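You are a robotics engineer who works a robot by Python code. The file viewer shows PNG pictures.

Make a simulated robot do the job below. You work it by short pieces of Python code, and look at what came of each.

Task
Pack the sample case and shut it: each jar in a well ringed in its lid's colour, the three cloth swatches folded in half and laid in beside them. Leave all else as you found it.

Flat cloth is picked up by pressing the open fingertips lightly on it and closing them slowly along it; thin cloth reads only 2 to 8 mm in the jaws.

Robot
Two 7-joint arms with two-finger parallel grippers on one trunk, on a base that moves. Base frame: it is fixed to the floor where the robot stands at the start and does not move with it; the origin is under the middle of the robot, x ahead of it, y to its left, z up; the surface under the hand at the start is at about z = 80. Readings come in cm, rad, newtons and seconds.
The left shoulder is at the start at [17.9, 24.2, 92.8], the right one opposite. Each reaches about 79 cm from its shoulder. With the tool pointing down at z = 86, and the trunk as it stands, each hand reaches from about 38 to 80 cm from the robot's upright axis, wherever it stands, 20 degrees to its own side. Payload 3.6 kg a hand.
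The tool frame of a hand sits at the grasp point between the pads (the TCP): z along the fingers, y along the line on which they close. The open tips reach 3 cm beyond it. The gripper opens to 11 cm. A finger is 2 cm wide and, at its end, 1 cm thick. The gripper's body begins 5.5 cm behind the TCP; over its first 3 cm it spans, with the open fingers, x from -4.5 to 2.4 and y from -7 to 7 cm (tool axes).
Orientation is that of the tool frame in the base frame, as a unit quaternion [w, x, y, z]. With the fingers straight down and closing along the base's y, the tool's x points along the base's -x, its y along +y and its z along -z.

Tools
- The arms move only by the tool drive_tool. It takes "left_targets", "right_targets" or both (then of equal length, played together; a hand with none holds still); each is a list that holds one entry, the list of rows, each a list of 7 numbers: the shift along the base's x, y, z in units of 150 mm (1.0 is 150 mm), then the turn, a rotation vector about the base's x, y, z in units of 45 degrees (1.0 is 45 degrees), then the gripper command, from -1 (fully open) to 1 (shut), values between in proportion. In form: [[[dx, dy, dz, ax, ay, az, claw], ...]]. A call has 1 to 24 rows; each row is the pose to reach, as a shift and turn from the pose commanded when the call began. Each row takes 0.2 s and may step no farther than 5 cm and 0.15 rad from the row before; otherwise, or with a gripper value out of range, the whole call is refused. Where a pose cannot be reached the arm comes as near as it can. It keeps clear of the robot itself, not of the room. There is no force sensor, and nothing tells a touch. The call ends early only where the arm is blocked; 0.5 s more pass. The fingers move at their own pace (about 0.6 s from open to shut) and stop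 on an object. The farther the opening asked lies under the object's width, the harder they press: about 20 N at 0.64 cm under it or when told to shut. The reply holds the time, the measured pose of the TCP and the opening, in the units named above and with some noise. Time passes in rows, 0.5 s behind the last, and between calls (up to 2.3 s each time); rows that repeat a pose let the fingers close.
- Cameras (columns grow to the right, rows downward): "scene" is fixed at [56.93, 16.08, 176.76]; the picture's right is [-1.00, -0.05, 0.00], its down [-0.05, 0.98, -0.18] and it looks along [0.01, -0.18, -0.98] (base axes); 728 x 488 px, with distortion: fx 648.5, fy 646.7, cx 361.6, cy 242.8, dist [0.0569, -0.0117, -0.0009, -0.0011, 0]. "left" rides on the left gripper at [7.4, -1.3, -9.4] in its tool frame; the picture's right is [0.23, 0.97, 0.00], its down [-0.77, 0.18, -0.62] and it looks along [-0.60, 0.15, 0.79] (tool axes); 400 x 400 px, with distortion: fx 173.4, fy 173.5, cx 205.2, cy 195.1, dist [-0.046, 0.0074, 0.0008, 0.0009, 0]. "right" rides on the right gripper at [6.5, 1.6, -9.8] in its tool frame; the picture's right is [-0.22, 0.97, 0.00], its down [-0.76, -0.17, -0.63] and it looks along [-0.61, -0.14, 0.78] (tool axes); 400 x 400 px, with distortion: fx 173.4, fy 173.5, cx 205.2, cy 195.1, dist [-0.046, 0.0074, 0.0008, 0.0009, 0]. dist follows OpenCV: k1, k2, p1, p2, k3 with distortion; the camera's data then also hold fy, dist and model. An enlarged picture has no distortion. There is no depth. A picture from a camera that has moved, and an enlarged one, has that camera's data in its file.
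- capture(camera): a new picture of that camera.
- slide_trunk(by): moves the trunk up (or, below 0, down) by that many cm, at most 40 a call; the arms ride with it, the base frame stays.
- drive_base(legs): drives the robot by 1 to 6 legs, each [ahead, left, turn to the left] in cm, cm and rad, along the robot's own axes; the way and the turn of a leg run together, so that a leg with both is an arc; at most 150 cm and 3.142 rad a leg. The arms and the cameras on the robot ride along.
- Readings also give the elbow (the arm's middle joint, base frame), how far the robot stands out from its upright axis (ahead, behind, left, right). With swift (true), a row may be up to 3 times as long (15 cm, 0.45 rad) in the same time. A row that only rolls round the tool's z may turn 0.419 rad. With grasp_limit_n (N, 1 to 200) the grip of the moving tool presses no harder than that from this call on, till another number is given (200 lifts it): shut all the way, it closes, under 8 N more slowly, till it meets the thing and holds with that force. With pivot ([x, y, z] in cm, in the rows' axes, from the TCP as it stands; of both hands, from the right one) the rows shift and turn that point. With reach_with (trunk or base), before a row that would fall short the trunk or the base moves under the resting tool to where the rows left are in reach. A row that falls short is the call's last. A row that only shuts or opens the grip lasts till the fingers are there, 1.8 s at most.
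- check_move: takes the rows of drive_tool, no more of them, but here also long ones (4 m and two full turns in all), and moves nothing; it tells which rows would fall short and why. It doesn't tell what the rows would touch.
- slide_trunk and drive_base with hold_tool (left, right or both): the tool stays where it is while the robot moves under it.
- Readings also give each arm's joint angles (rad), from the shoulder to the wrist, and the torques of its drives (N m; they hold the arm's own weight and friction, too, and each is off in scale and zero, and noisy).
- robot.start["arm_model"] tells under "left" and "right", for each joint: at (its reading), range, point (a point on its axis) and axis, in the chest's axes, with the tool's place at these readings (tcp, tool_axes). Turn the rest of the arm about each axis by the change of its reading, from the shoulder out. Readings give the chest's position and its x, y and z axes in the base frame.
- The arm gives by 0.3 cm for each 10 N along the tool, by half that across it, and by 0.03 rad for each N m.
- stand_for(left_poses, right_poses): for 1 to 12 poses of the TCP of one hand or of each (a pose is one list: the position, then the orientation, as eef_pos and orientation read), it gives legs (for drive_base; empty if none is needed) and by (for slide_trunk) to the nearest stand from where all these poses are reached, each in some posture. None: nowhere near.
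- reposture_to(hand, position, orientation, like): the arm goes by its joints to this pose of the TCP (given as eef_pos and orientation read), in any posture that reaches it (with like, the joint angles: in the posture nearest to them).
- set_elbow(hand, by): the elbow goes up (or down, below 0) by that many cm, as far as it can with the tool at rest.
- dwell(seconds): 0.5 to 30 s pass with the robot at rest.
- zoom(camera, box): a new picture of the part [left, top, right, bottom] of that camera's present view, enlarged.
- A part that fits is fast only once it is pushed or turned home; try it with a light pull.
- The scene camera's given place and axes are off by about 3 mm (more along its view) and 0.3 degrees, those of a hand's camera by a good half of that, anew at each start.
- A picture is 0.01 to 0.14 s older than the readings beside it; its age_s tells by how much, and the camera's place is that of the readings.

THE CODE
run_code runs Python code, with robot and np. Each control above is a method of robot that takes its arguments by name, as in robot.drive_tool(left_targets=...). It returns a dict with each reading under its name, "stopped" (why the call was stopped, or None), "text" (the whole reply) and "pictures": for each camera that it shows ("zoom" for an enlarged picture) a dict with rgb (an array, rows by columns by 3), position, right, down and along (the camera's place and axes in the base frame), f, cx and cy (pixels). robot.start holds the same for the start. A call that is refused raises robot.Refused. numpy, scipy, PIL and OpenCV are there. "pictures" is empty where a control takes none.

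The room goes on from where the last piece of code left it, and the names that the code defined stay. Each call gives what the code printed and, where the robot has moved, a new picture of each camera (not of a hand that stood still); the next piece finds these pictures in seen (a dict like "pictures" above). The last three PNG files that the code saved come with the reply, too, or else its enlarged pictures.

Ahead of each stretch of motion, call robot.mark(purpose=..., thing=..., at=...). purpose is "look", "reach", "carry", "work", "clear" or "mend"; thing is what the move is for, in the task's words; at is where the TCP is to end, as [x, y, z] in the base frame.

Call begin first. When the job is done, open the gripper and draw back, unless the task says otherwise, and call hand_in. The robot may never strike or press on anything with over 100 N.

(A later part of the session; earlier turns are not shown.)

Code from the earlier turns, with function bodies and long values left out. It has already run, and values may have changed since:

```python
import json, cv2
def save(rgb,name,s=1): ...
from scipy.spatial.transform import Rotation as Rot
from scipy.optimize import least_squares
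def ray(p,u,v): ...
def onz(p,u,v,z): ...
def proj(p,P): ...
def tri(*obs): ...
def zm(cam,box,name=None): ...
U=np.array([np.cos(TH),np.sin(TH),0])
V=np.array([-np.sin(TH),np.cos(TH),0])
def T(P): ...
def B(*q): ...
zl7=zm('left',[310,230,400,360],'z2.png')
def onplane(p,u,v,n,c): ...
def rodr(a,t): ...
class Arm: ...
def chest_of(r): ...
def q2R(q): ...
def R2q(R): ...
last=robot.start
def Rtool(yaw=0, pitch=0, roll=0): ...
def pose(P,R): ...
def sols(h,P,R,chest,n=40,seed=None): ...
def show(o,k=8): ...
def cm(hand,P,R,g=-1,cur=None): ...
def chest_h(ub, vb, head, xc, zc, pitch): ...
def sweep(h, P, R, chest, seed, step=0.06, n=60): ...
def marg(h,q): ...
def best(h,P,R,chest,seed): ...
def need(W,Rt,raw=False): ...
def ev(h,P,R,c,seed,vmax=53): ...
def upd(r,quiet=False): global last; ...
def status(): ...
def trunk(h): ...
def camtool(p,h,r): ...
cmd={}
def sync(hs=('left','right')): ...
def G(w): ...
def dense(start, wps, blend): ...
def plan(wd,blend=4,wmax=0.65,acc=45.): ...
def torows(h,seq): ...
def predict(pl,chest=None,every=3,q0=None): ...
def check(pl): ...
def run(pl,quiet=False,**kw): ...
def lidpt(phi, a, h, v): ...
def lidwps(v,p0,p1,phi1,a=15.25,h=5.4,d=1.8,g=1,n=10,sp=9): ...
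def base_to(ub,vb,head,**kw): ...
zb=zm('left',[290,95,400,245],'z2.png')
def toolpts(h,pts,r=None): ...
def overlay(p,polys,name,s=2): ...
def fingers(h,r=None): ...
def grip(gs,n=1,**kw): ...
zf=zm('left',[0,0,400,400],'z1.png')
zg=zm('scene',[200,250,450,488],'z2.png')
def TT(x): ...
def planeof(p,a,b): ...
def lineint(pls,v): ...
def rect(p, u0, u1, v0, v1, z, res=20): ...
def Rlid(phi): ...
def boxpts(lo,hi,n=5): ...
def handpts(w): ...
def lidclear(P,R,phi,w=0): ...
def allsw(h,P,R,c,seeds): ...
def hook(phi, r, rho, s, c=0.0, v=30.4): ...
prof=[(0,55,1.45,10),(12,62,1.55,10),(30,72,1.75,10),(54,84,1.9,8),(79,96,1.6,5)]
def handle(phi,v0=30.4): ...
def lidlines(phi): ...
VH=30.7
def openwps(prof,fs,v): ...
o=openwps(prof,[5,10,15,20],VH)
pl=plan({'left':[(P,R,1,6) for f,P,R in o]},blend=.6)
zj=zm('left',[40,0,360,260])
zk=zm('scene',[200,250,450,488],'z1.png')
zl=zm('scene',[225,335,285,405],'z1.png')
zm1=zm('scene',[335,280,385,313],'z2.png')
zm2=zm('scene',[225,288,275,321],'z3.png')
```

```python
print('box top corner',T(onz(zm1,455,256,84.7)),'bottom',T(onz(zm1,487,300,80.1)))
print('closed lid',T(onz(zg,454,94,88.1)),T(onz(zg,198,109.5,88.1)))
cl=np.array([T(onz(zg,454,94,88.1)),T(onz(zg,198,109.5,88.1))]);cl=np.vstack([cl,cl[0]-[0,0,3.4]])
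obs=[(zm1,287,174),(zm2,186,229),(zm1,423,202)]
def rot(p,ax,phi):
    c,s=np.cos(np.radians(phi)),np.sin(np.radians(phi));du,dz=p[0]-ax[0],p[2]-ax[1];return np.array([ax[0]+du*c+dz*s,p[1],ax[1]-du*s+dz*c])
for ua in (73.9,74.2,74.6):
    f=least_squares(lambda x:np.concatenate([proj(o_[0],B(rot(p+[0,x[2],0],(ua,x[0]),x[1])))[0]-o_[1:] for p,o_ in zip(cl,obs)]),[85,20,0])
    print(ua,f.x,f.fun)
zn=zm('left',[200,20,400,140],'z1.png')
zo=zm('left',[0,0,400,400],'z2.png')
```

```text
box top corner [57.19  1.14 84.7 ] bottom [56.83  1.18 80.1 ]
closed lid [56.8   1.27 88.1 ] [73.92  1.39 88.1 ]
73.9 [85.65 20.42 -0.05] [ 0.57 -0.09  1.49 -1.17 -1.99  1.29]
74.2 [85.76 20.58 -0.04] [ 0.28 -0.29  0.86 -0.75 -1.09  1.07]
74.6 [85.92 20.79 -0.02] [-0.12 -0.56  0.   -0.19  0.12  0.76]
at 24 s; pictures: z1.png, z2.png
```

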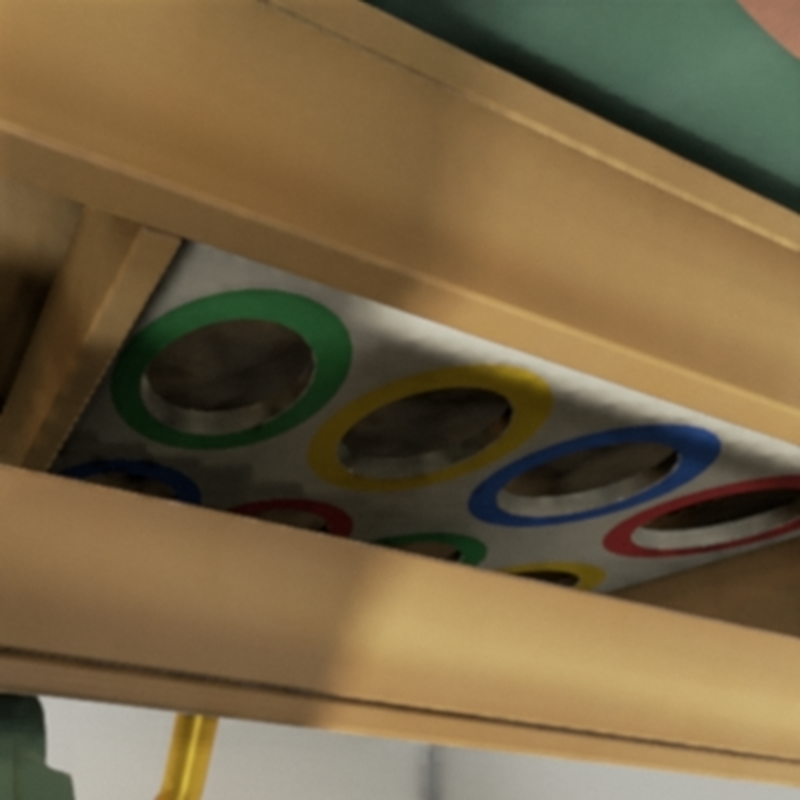

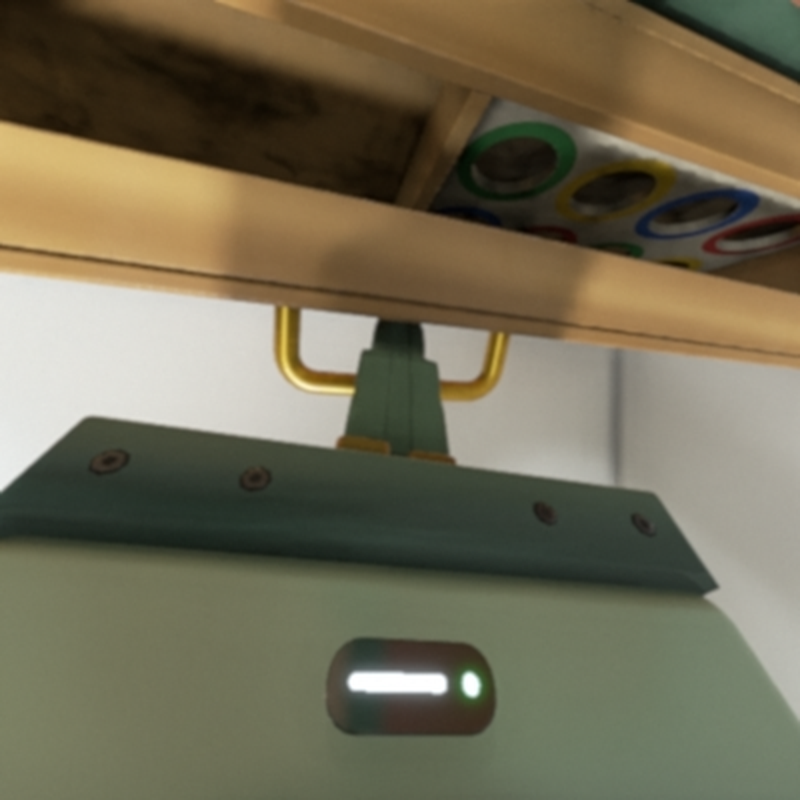

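```python
def line(u,z,v0=1.5,v1=59,col=(255,0,0)): return (B(np.array([[u,v,z] for v in np.linspace(v0,v1,60)])),col)
overlay(zo,[line(56.95,84.67),line(56.95,80.0,col=(255,255,0)),line(57.75,84.67,col=(0,255,0))]+lidlines(20),'z1.png',3)
print('top edge',[T(onplane(zn,u/2,v/2,U,57.1)) for u,v in[(0,130),(400,283),(799,418)]])
print('bottom edge',[T(onplane(zn,u/2,v/2,U,56.9)) for u,v in[(362,0),(600,112),(799,210)]])
print('floor seam',[T(onplane(zn,u/2,v/2,U,56.9)) for u,v in[(262,2),(560,130),(799,245)]])
```

```text
top edge [array([57.1 , 29.27, 86.14]), array([57.1 , 36.65, 86.21]), array([57.1 , 48.18, 85.88])]
bottom edge [array([56.9 , 35.6 , 81.45]), array([56.9 , 41.54, 81.2 ]), array([56.9 , 48.05, 81.04])]
floor seam [array([56.9 , 33.56, 82.42]), array([56.9 , 40.4 , 82.04]), array([56.9 , 47.99, 81.92])]
at 24 s; pictures: z1.png
```

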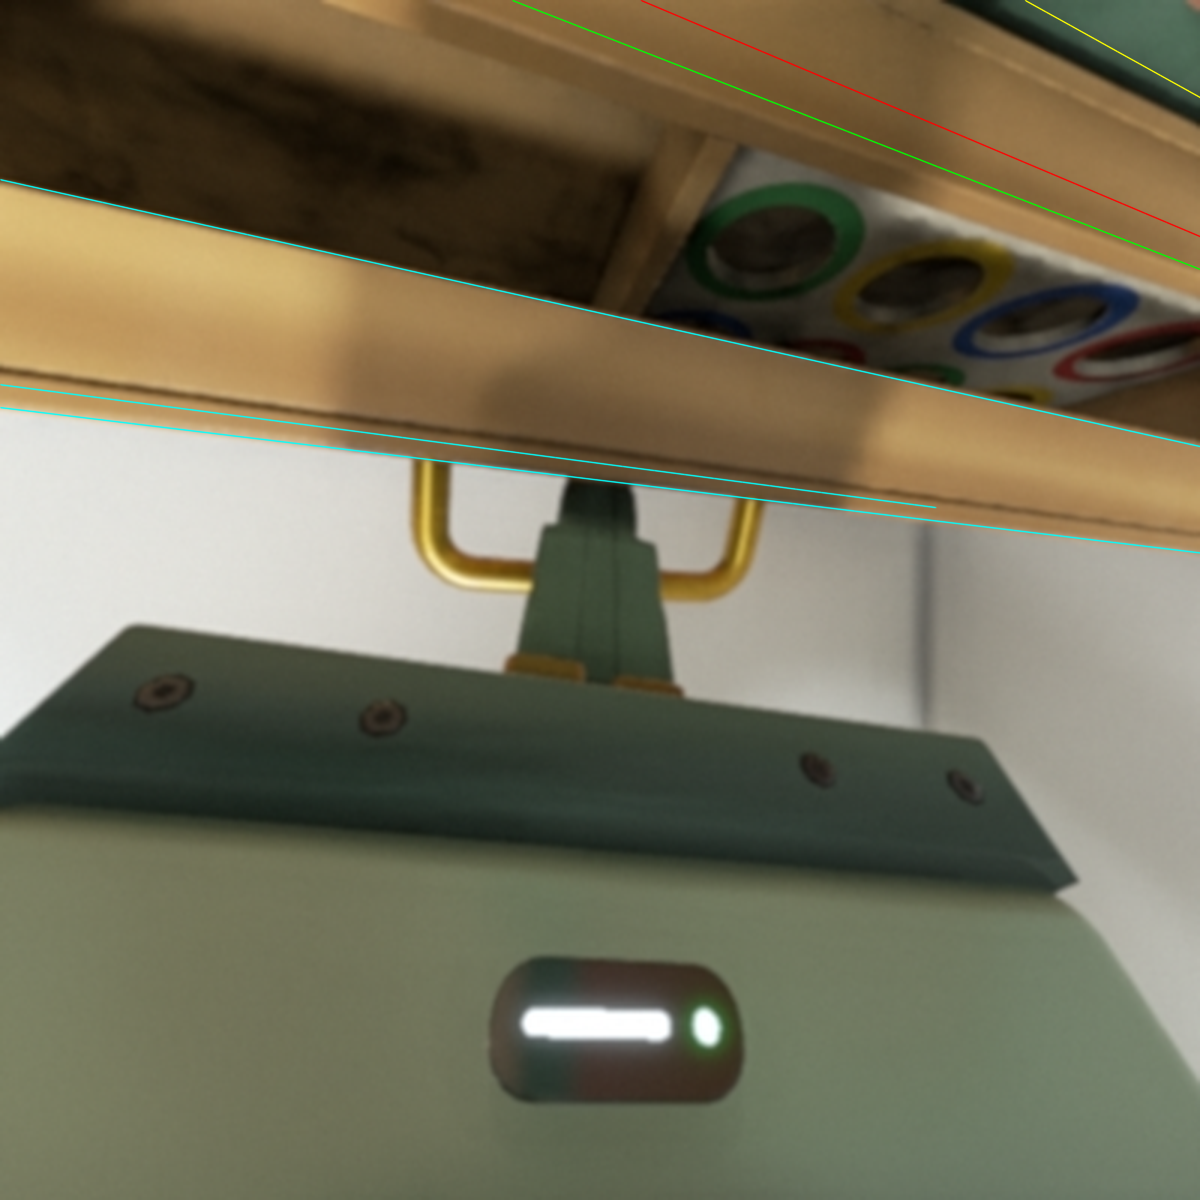

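```python
bx=np.array([[56.8,1.27,84.7],[56.8,1.27,80.1]])
def res(x):
    ua,za_,phi,tl,dv,du=x;o_=[]
    for p,ob in zip(cl,obs):
        q=rot(rot(p+[0,dv,0],(ua,za_),phi),(73.9,80.1),tl)+[du,0,0];o_+=list((proj(ob[0],B(q))[0]-ob[1:])/3)
    for p,ob in zip(bx,[(zm1,458,256),(zm1,488,298)]):
        q=rot(p+[0,dv,0],(73.9,80.1),tl)+[du,0,0];o_+=list((proj(ob[0],B(q))[0]-ob[1:])/6)
    c0=np.array([ua+.35,10,za_]);c1=rot(c0,(73.9,80.1),tl)+[du,0,0]
    o_.append(((proj(zl,B(c1))-proj(zl,B(c0)))[0,0]+27.5)/2)
    o_+=[(tl-4.4)/.5,du/.15,dv/.05,(ua-74.1)/.3]
    return np.array(o_)
f=least_squares(res,[74.1,87.5,16,4.4,0,0]);print(f.x,f.fun);print(np.sqrt(np.diag(np.linalg.inv(f.jac.T@f.jac))))
ua,za_,phi,tl,dv,du=f.x
bar=B(rot(rot(np.array([59.24,VH,91.17]),(ua+.05,za_),phi),(73.95,80.05),tl)+[du,0,0])
Rm=q2R(last['left_orientation']);print('bar in tool',(bar-np.array(last['left_eef_pos']))@Rm)
```

```text
[74.21 87.36 16.38  4.35 -0.02 -0.01] [-0.07  0.06  0.32  0.06 -0.15  0.48 -0.3  -0.31 -0.09 -0.38  0.15 -0.09 -0.03 -0.49  0.38]
[0.27 0.16 0.52 0.37 0.02 0.04]
bar in tool [-1.75  0.28  1.41]
at 24 s; pictures: none, as the robot has not moved
```

```python
HINGE=np.array([74.25,87.4]);BAR=(15.0,3.77);LTOP=0.67;LFRONT=17.3;LBOT=-2.73
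def handle(phi,v0=30.4):
    return [(np.array([lidpt(phi,BAR[0],h-2.73,v0+v) for h,v in [(3.4,-4.5),(5.3,-4.5),(6.15,-4.15),(6.5,-3.3),(6.5,3.3),(6.15,4.15),(5.3,4.5),(3.4,4.5)]]),(0,0,255))]
def lidlines(phi):
    return [(np.array([lidpt(phi,a,h,v) for v in np.linspace(1.5,59,30)]),(0,255,255)) for a,h in [(LFRONT,LTOP),(LFRONT,LBOT)]]
prof=[(0,55,1.45,10),(20,66.4,1.58,10),(30,72,1.53,10),(54,84,1.43,8),(79,95,1.33,5),(90,97,1.3,5)]
o=openwps(prof,[24,30,36,43,50],VH)
print([T(x[1]) for x in o])
pl=plan({'left':[(P,R,1,3 if i==0 else 6) for i,(f,P,R) in enumerate(o)]},blend=.6);predict(pl)
if check(pl): r=run(pl)
print(np.array(last['left_joint torques']))
zp=zm('left',[0,0,400,400]);overlay(zp,[line(56.95,84.67),line(56.95,80.0,col=(255,255,0)),line(57.75,84.67,col=(0,255,0))]+lidlines(50)+handle(50,VH),'z1.png',3)
zq=zm('left',[200,0,400,150],'z2.png')
zm3=zm('scene',[335,280,385,313],'z3.png')
```

```text
[array([59.94, 30.18, 96.98]), array([60.98, 30.18, 98.32]), array([62.17, 30.2 , 99.56]), array([ 63.69,  30.24, 100.83]), array([ 65.36,  30.27, 101.91])]
left 9 rows; elbow vmax 50.9, min margin 0.40, max err 0.02 end q [ 1.72  1.   -1.81  1.85  1.38 -1.44  1.57] elb [ 36.71  48.87 123.6 ]
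check: every row is in reach
left tcp [ 65.3   30.22 101.85] z [ 0.53  0.15 -0.84] x [-0.85 -0.   -0.53] w 0.0 elb [ 36.76  48.83 123.67] q [ 1.72  1.   -1.81  1.86  1.37 -1.45  1.59]
right tcp [ 43.86 -27.12  96.24] z [-0.01  0.   -1.  ] x [-0.99  0.11  0.01] w 10.99 elb [ 25.61 -48.83 120.9 ] q [ 1.56  1.03 -1.71  2.08 -2.24  1.67 -2.57]
t 26.2 base [6.88 2.54] head -6.0 chest [ 10.58   2.45 123.74] pitch 6.1 trunk [-35.0, 41.3] out [58.0, 30.0, 56.0, 56.0]
left off cmd [-0.05 -0.05 -0.06] [0.002, -0.003, 0.004]
[13.74  0.56  8.82 -0.24 -0.94 -0.04 -0.01]
at 26 s; pictures: scene, left, z1.png, z2.png, z3.png
```

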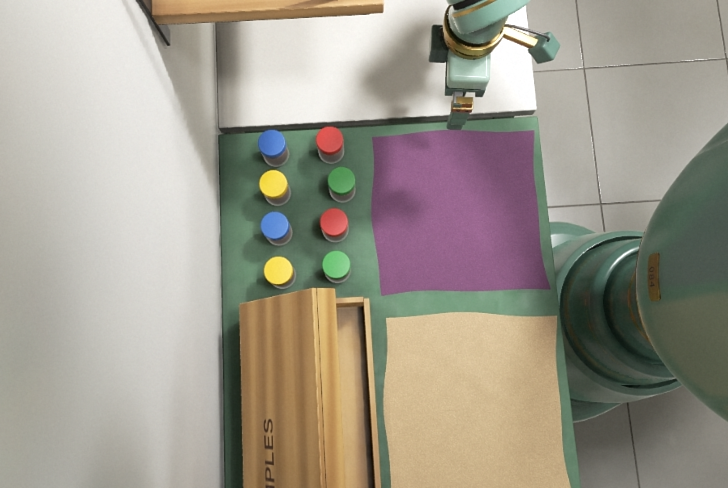

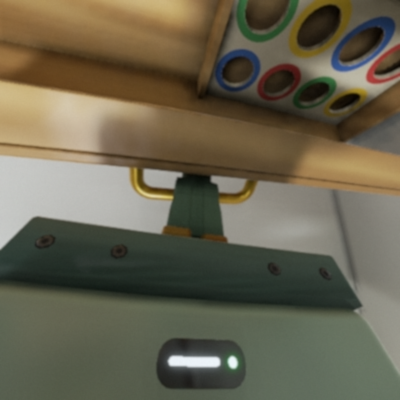

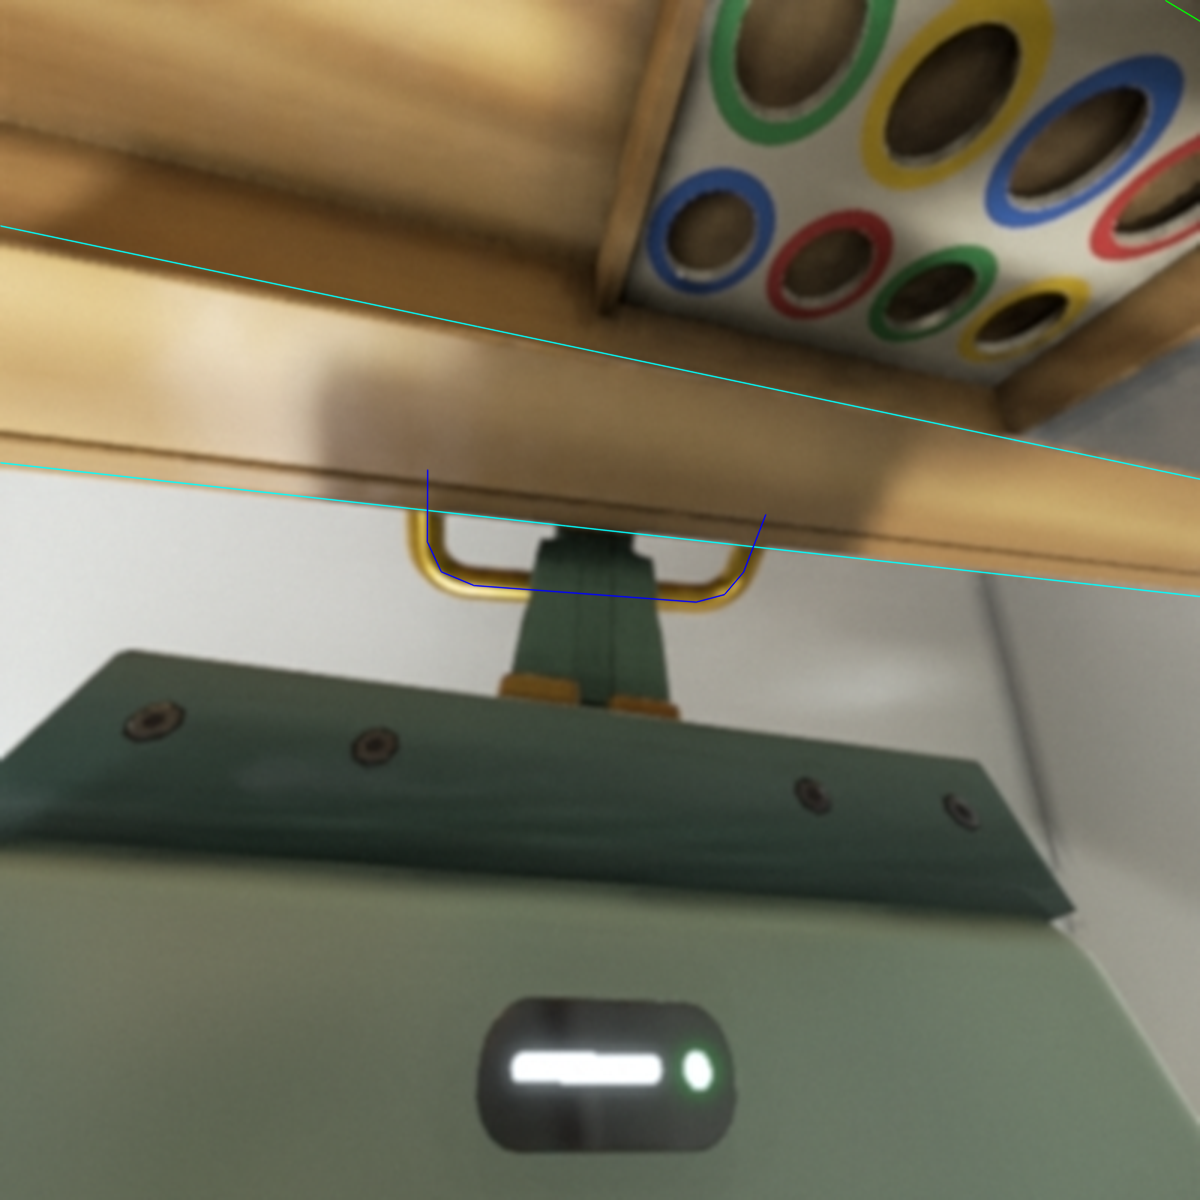

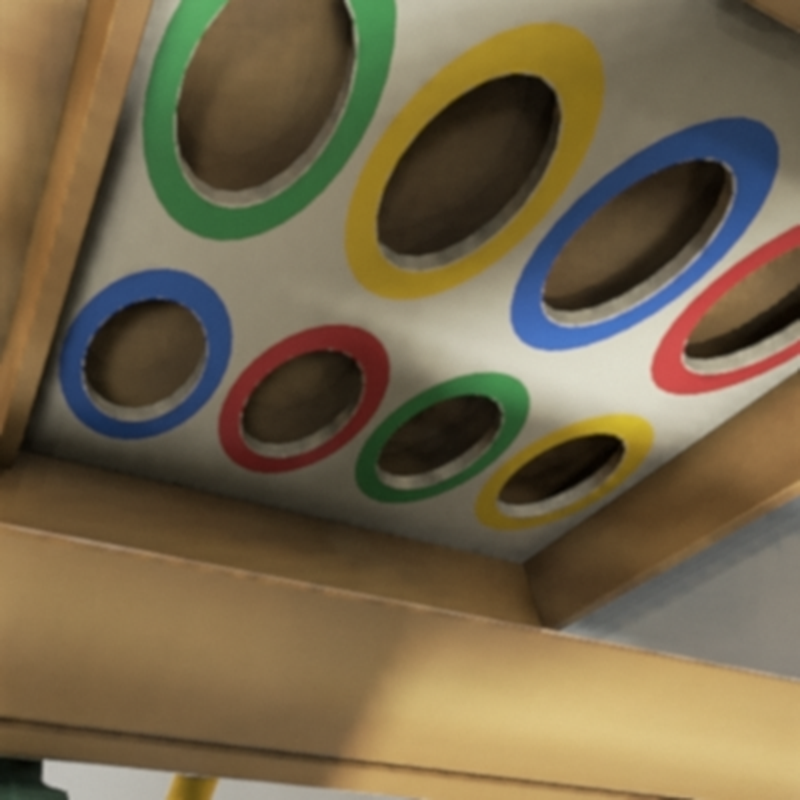

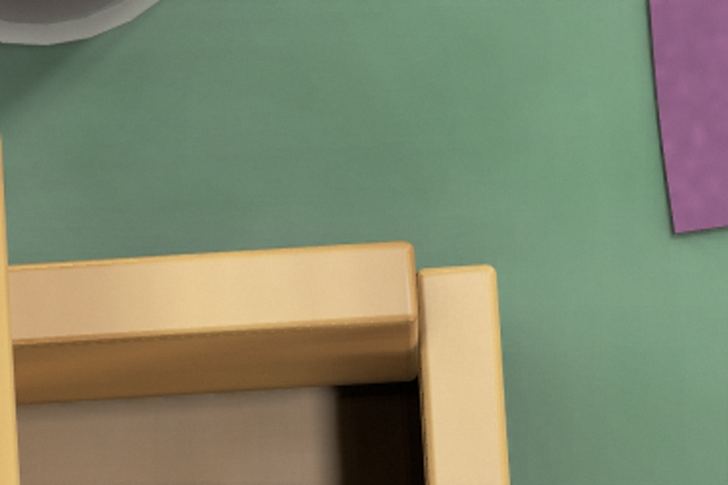

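```python
Lc=seen['left']
def lidclear(P,R,phi,w=0):
    o={}
    for k,pts in handpts(w).items():
        W=P+pts@R.T;L=(W-lidpt(phi,0,0,0))@Rlid(phi);a=-L[:,0];h=L[:,2]
        def dbox(a0,a1,h0,h1):
            d=np.hypot(np.maximum(np.maximum(a-a1,a0-a),0),np.maximum(np.maximum(h-h1,h0-h),0));ins=(a<a1)&(a>a0)&(h<h1)&(h>h0)
            d[ins]=-np.min([h1-h[ins],a1-a[ins],h[ins]-h0,a[ins]-a0],0) if ins.any() else 0;return d.min()
        o[k]=(round(float(min(dbox(0,LFRONT,0,LTOP),dbox(LFRONT-.8,LFRONT,LBOT,LTOP))),2),round(float(T(W)[:,0].max()),1),round(float(W[:,2].min()),1))
    return o
o=openwps(prof,[57,64,71,78,84],VH)
for f,P,R in o: print(f,lidclear(P,R,f))
pl=plan({'left':[(P,R,1,7) for i,(f,P,R) in enumerate(o)]},blend=.6);predict(pl)
if check(pl): r=run(pl)
print(np.array(last['left_joint torques']))
zp2=zm('left',[0,0,400,400]);overlay(zp2,lidlines(84)+handle(84,VH),'z1.png',3)
zm4=zm('scene',[200,260,400,393],'z2.png')
```

```text
57 {'fin': (0.49, 69.5, 99.6), 'body': (4.21, 67.9, 105.6), 'cam': (7.9, 58.1, 105.0)}
64 {'fin': (0.56, 71.2, 100.2), 'body': (4.13, 70.3, 106.7), 'cam': (7.65, 60.2, 106.6)}
71 {'fin': (0.49, 72.9, 100.6), 'body': (4.02, 72.7, 107.5), 'cam': (7.4, 62.5, 108.0)}
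78 {'fin': (0.36, 74.7, 100.8), 'body': (3.9, 75.2, 108.0), 'cam': (7.17, 64.8, 109.0)}
84 {'fin': (0.3, 76.2, 100.9), 'body': (3.82, 77.6, 108.3), 'cam': (7.06, 67.0, 110.0)}
left 8 rows; elbow vmax 48.5, min margin 0.71, max err 0.00 end q [ 1.73  0.62 -1.72  0.98  1.98 -1.61  0.98] elb [ 43.69  39.03 124.53]
check: every row is in reach
left tcp [ 74.64  30.42 104.05] z [ 0.2   0.09 -0.98] x [-0.98 -0.   -0.2 ] w 0.0 elb [ 43.74  39.14 124.58] q [ 1.74  0.62 -1.74  0.99  1.99 -1.61  0.98]
right tcp [ 43.88 -27.14  96.22] z [-0.01  0.   -1.  ] x [-0.99  0.11  0.01] w 10.99 elb [ 25.61 -48.82 120.79] q [ 1.56  1.03 -1.71  2.08 -2.24  1.67 -2.57]
t 28.7 base [6.88 2.54] head -6.0 chest [ 10.68   2.42 123.56] pitch 6.2 trunk [-35.0, 41.3] out [68.0, 30.0, 46.0, 56.0]
left off cmd [ 0.03 -0.02 -0.06] [-0.002, 0.002, 0.0]
[18.24  1.03  6.07 -0.27 -0.2  -0.13  0.06]
at 29 s; pictures: scene, left, z1.png, z2.png
```

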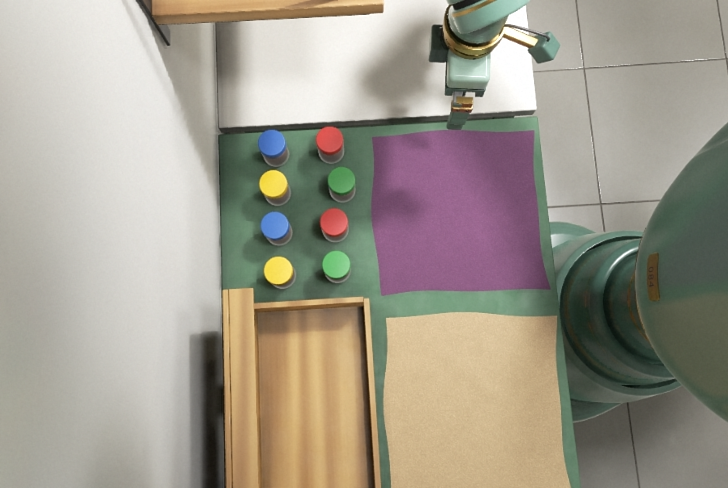

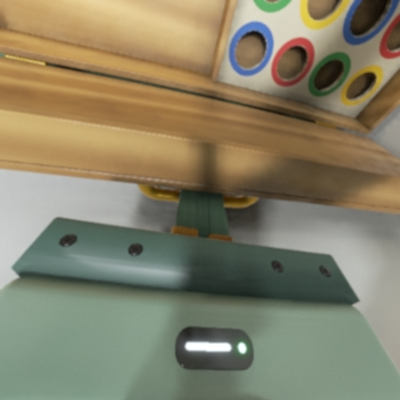

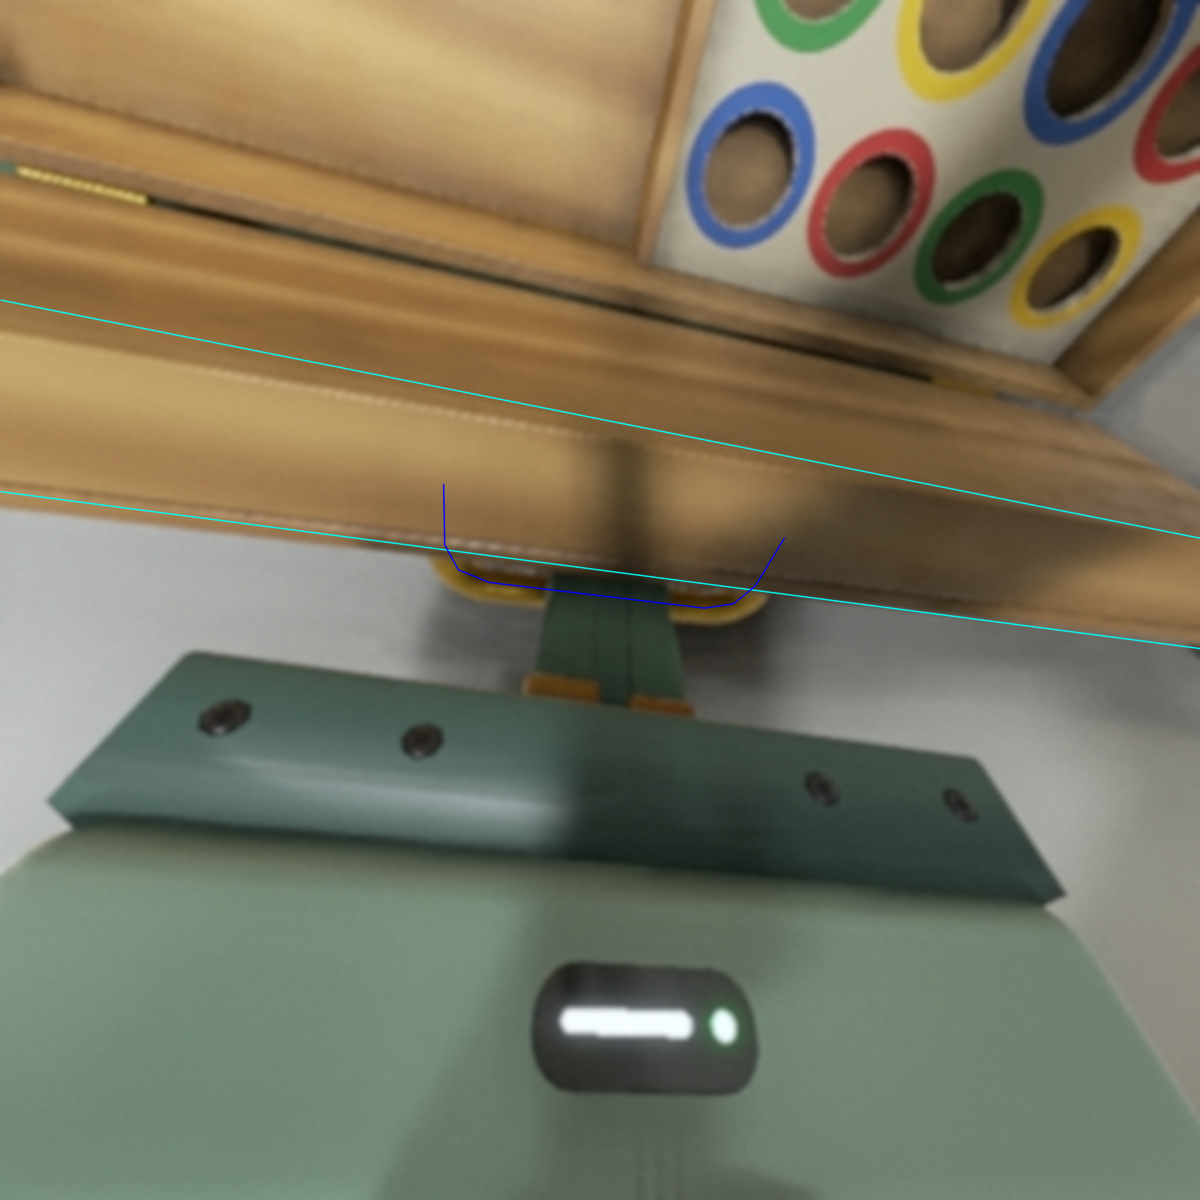

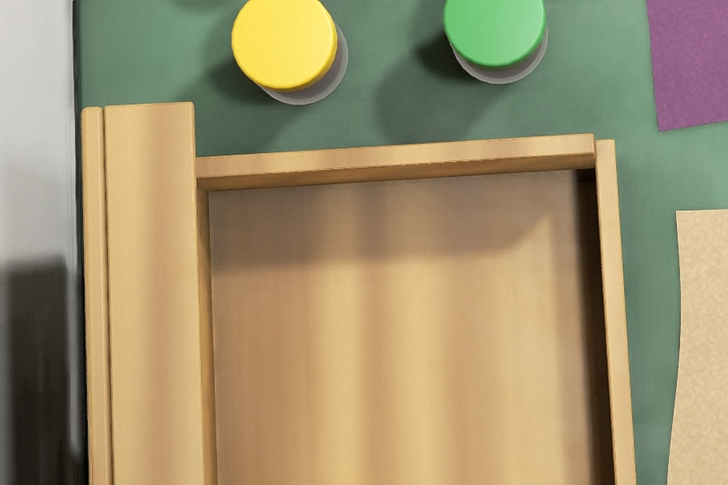

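```python
for ph in (84,85,86,87,88):
    print(ph,proj(zm4,[B(rot(p,(74.21,87.36),ph)) for p in (cl[0],cl[2])]).ravel())
print('apron corner z104.3',T(onz(zm4,194,101,104.5)),'top corner',T(onz(zm4,81,107,104.7)))
print('side wall top front',T(onz(zm4,594,133,87.4)),'front wall top',T(onz(zm4,614,139,84.7)),'inner floor',T(onz(zm4,209,192,80.9)),T(onz(zm4,594,168,80.9)))
zr=zm('left',[120,150,290,260],'z1.png')
zs=zm('left',[300,110,400,280],'z2.png')
zt=zm('left',[205,0,400,140],'z3.png')
```

```text
84 [ 88.29 106.25 200.86 101.63]
85 [ 78.23 106.72 190.75 101.88]
86 [ 68.2  107.21 180.61 102.15]
87 [ 58.19 107.72 170.44 102.44]
88 [ 48.23 108.25 160.25 102.75]
apron corner z104.3 [ 69.94   1.25 104.5 ] top corner [ 73.36   1.28 104.7 ]
side wall top front [57.6   1.24 87.4 ] front wall top [56.82  1.25 84.7 ] inner floor [73.21  2.16 80.9 ] [57.63  2.02 80.9 ]
at 29 s; pictures: z1.png, z2.png, z3.png
```

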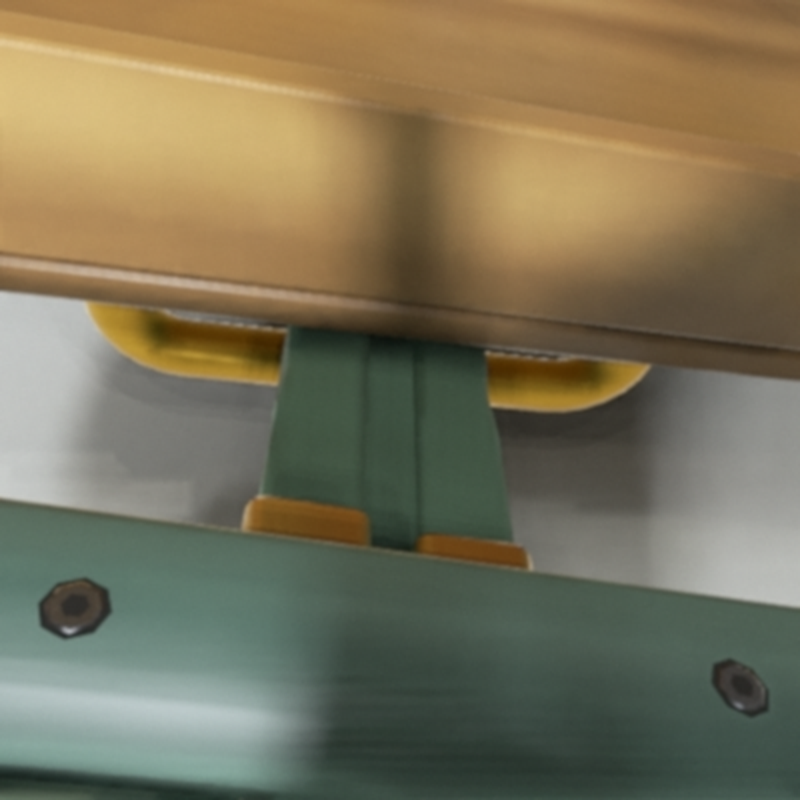

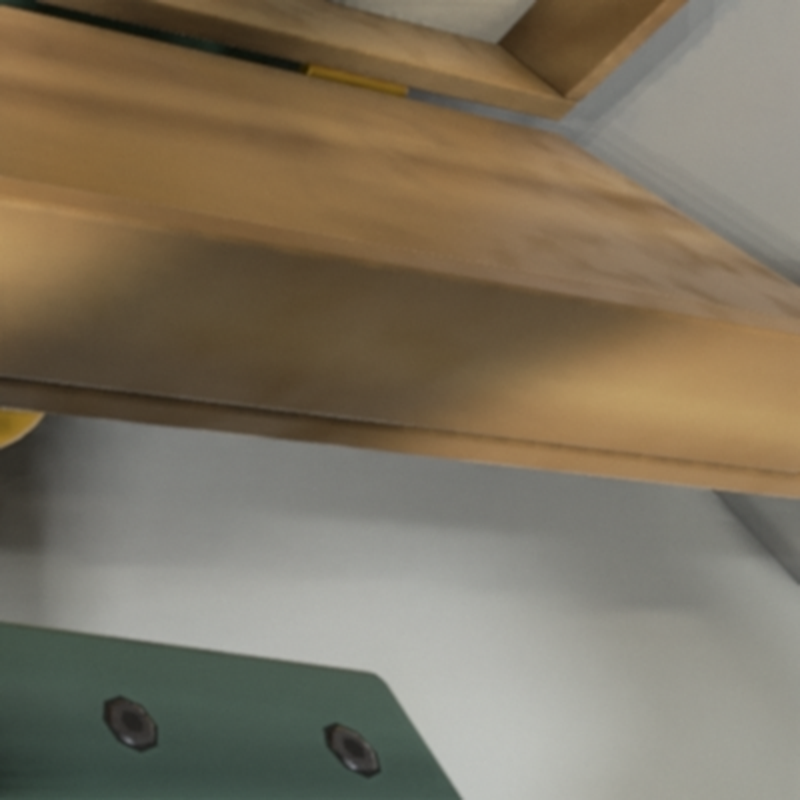

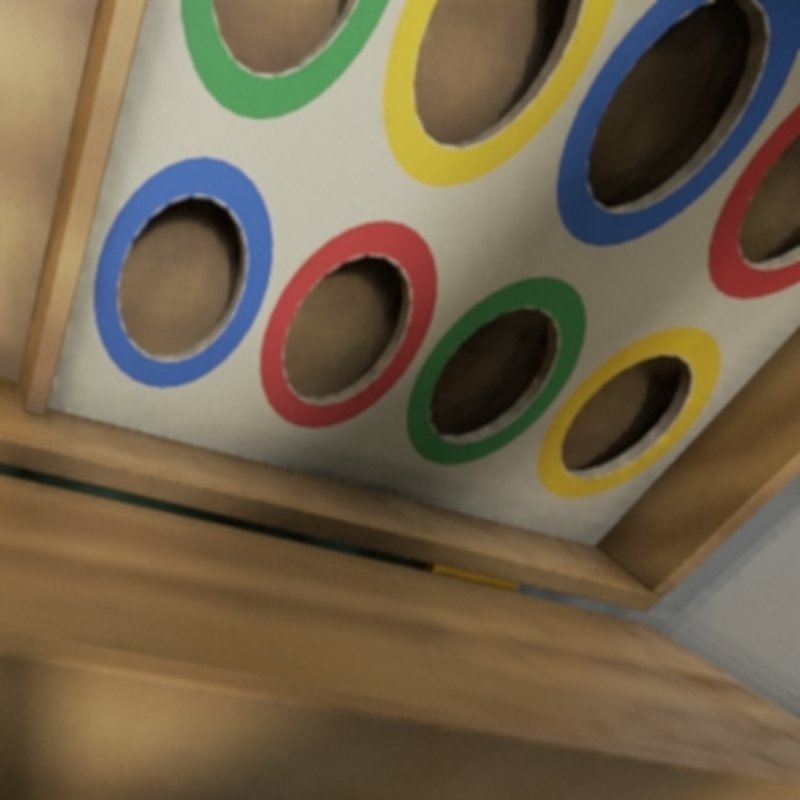

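```python
obsC=[(zl7,445/2,245/2),(zl7,400,360),(zf,662/2,385/2),(zf,799/2,685/2),(zo,617/2,360/2),(zo,618/2,470/2),(zp,985/3,590/3),(zp,1050/3,840/3),(zs,716/2,492/2),(zs,799/2,582/2),(zb,213/2,695/2)]
A_=[];b_=[]
for p,u,v in obsC:
    o_,d=ray(p,u,v);o_=T(o_)[:2];d=T(d)[:2];d/=np.linalg.norm(d);n=np.array([-d[1],d[0]]);A_.append(n);b_.append(n@o_);print(o_,round(np.degrees(np.arctan2(d[1],d[0])),1),'v at u=79:',round(o_[1]+d[1]/d[0]*(79-o_[0]),2))
x=np.linalg.lstsq(np.array(A_),np.array(b_),rcond=None)[0];print(x,np.array(A_)@x-b_)
```

```text
[33.41  5.58] 51.0 v at u=79: 61.95
[33.41  5.58] 50.9 v at u=79: 61.77
[55.   28.76] 54.8 v at u=79: 62.75
[55.   28.76] 54.6 v at u=79: 62.56
[48.52 27.44] 49.1 v at u=79: 62.62
[48.52 27.44] 49.1 v at u=79: 62.68
[54.41 27.77] 54.7 v at u=79: 62.45
[54.41 27.77] 54.7 v at u=79: 62.46
[65.33 28.13] 68.5 v at u=79: 62.92
[65.33 28.13] 68.6 v at u=79: 62.93
[47.86 28.78] 46.9 v at u=79: 62.09
[78.51 61.73] [ 0.24  0.36 -0.19 -0.08 -0.21 -0.25 -0.01 -0.02  0.02  0.02  0.12]
at 29 s; pictures: none, as the robot has not moved
```

```python
def lidangle():
    p=zm('scene',[200,260,400,393]);g=p['rgb'].astype(float);k=g[:,:,0]-g[:,:,1]
    x=np.mean([np.argmin(np.diff(k[row,120:260]))+120.5 for row in range(112,146)])
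    xs=[np.mean(proj(p,[B(rot(cl[2]+[0,.8,0],(74.21,87.36),ph))])[:,0]) for ph in np.arange(78,96)]
    return round(float(np.interp(-x,-np.array(xs),np.arange(78,96))),2)
print('lid',lidangle())
P,R=hook(85.8,97,5,1.25,v=VH);print(lidclear(P,R,85.8))
r=run(plan({'left':[(P,R,1,3)]}),quiet=True);print('lid',lidangle(),T(np.array(last['left_eef_pos'])-P))
robot.mark(purpose='clear',thing='handle of the open lid',at=B(66,30.4,112).tolist())
P,R=hook(85.8,97,5,0.75,c=0.3,v=VH);print(lidclear(P,R,85.8))
r=run(plan({'left':[(P,R,1,3)]}),quiet=True);print('lid',lidangle(),T(np.array(last['left_eef_pos'])-P))
```

```text
lid 84.7
{'fin': (0.25, 76.7, 100.9), 'body': (3.8, 78.2, 108.4), 'cam': (7.02, 67.6, 110.2)}
lid 85.87 [-0.05  0.05 -0.02]
{'fin': (-0.04, 76.3, 101.3), 'body': (4.26, 77.8, 108.8), 'cam': (7.57, 67.2, 110.6)}
lid 85.13 [-0.02  0.08  0.01]
at 30 s; pictures: scene, left, 441_zoom.png, 443_zoom.png, 445_zoom.png
```

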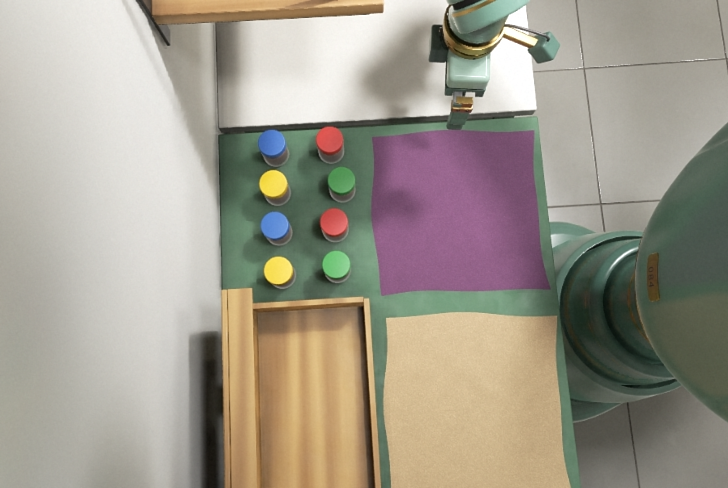

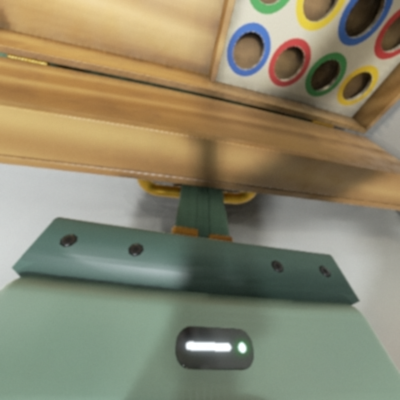

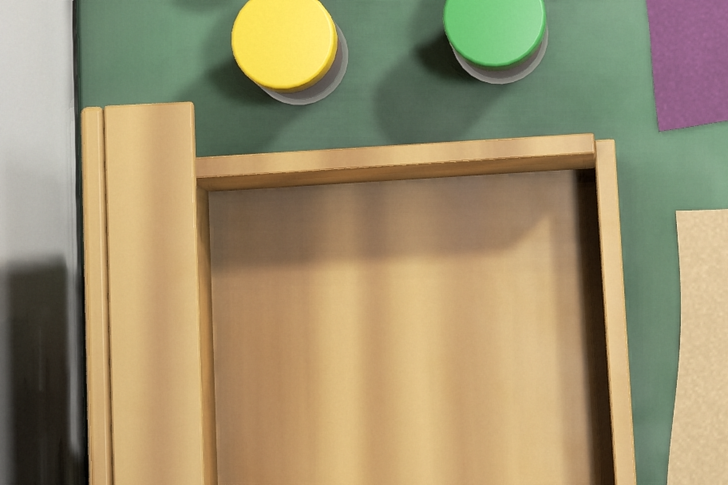

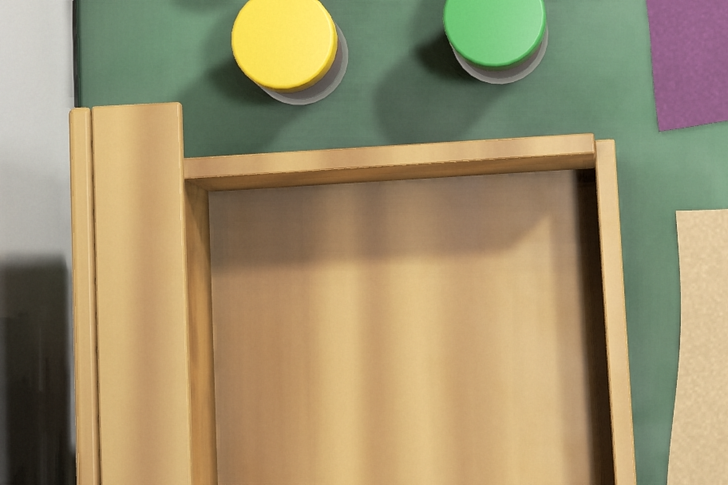

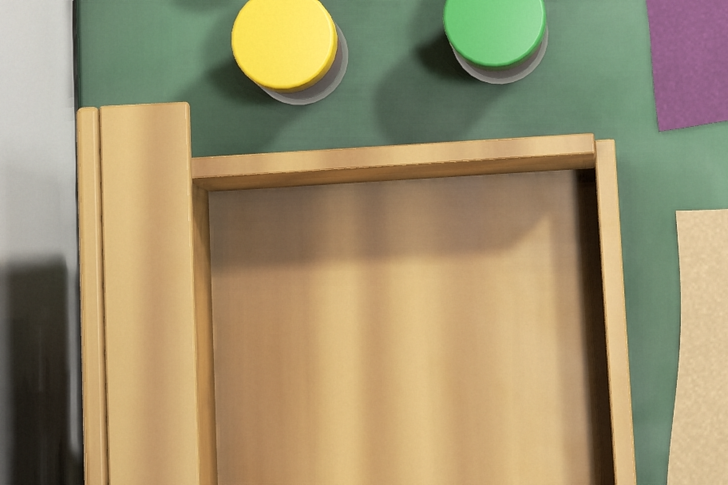

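```python
print('lid',lidangle())
E=lidpt(85.6,LFRONT,LTOP,VH);dR=Rot.from_rotvec(V*np.radians(4.5)).as_matrix()
P=E+dR@(cmd['left'][0]-E);R=dR@cmd['left'][1];print(lidclear(P,R,85.6),T(R[:,2]))
def barface(phi):
    return (lidpt(phi,*BAR,VH)-np.array(last['left_eef_pos']))@q2R(last['left_orientation'])
print('bar in tool before',barface(lidangle()))
r=run(plan({'left':[(P,R,1,3)]}),quiet=True);a=lidangle();print('lid',a,T(np.array(last['left_eef_pos'])-P),'bar in tool',barface(a))
```

```text
lid 85.12
{'fin': (0.01, 76.0, 101.3), 'body': (4.4, 78.3, 109.0), 'cam': (7.82, 67.8, 111.4)} [ 0.12  0.09 -0.99]
bar in tool before [-1.65 -0.02  2.26]
lid 85.11 [-0.04 -0.02  0.04] bar in tool [-1.85  0.1   2.09]
at 31 s; pictures: scene, left, 447_zoom.png, 448_zoom.png, 450_zoom.png
```

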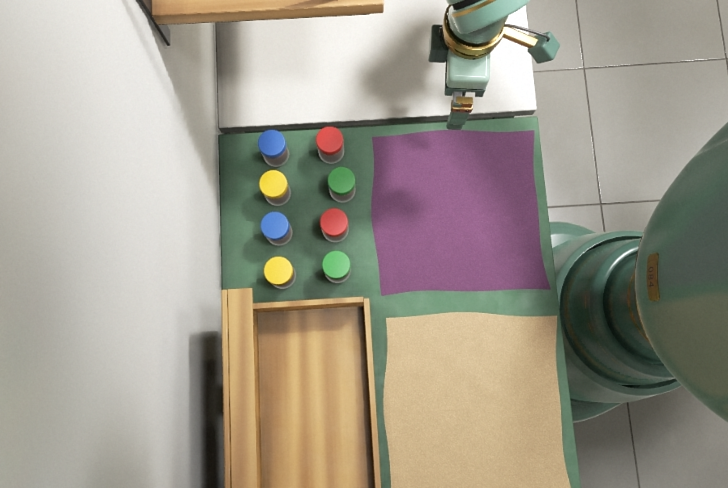

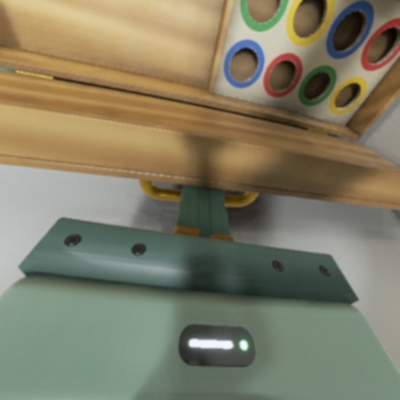

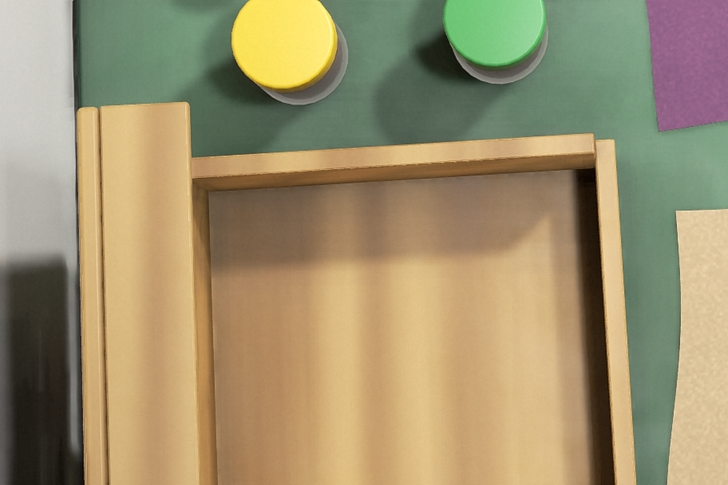

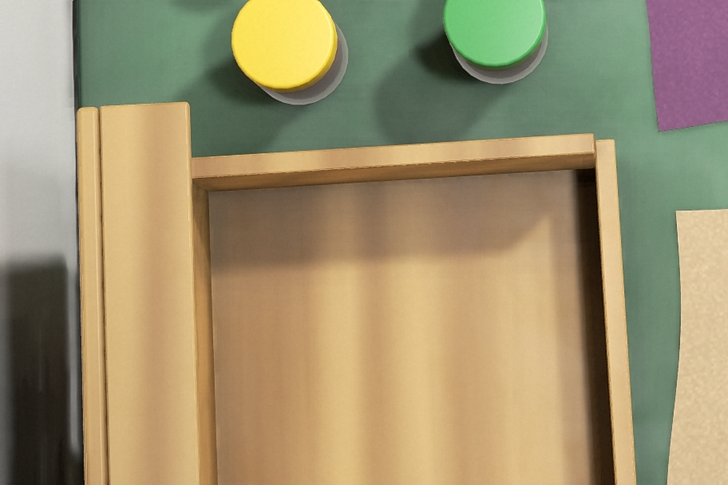

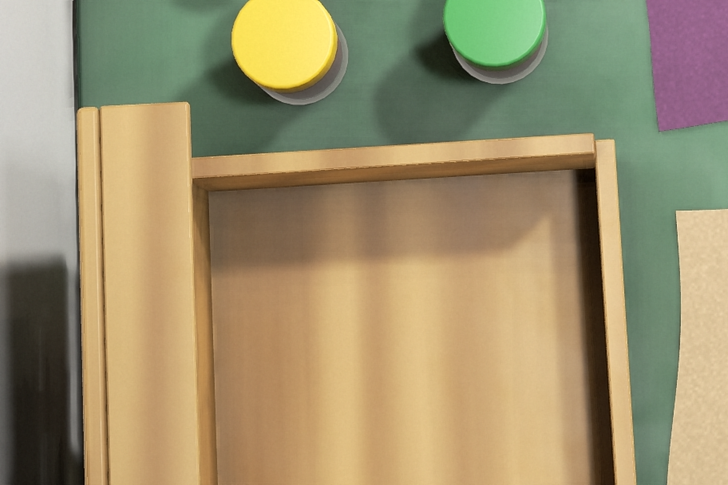

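```python
zu=zm('left',[210,0,400,150],'z1.png')
def colmask(rgb,col):
    h=cv2.cvtColor(np.ascontiguousarray(rgb),cv2.COLOR_RGB2HSV).astype(int);H,S,Vv=h[...,0],h[...,1],h[...,2]
    return {'red':((H<6)|(H>170))&(S>110),'green':(H>52)&(H<80)&(S>90),'blue':(H>100)&(H<125)&(S>90),'yellow':(H>20)&(H<32)&(S>150)}[col]
WCOL=[['green','yellow','blue','red'],['blue','red','green','yellow']]
for z in (83.2,83.8,84.4):
    ims=[rect(p,56,75,29,61,z,res=12) for p in (zq,zt,zu)]
    if z==83.8: save(np.vstack(ims),'z2.png',1.6)
def fitring(p,col,c0,z,rin=2.2,rout=3.2,res=25,show=False):
    im=rect(p,c0[0]-4.2,c0[0]+4.2,c0[1]-4.2,c0[1]+4.2,z,res);m=colmask(im,col)
    valid=cv2.erode((im.sum(2)>0).astype(np.uint8),np.ones((9,9)))>0
    n,lab,st,_=cv2.connectedComponentsWithStats(m.astype(np.uint8));
    if n<2: return None
    m=(lab==1+np.argmax(st[1:,4])).astype(np.uint8)
    pts=np.vstack([c[:,0] for c in cv2.findContours(m,cv2.RETR_LIST,cv2.CHAIN_APPROX_NONE)[0]]);pts=pts[valid[pts[:,1],pts[:,0]]]
    uv=np.stack([c0[0]+4.2-pts[:,1]/res,c0[1]+4.2-pts[:,0]/res],1);x=np.r_[c0,rin,rout]
    x[:2]=[(uv[:,0].max()+uv[:,0].min())/2,(uv[:,1].max()+uv[:,1].min())/2] if len(uv)>700 else c0
    for k in range(3):
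        f=least_squares(lambda x:(lambda d:np.where(d<(rin+rout)/2,d-x[2],d-x[3]))(np.hypot(*(uv-x[:2]).T)),x,loss='soft_l1',f_scale=.05);x=f.x
    return x,float(np.std(f.fun)),len(uv)
```

```text
at 31 s; pictures: z1.png, z2.png
```

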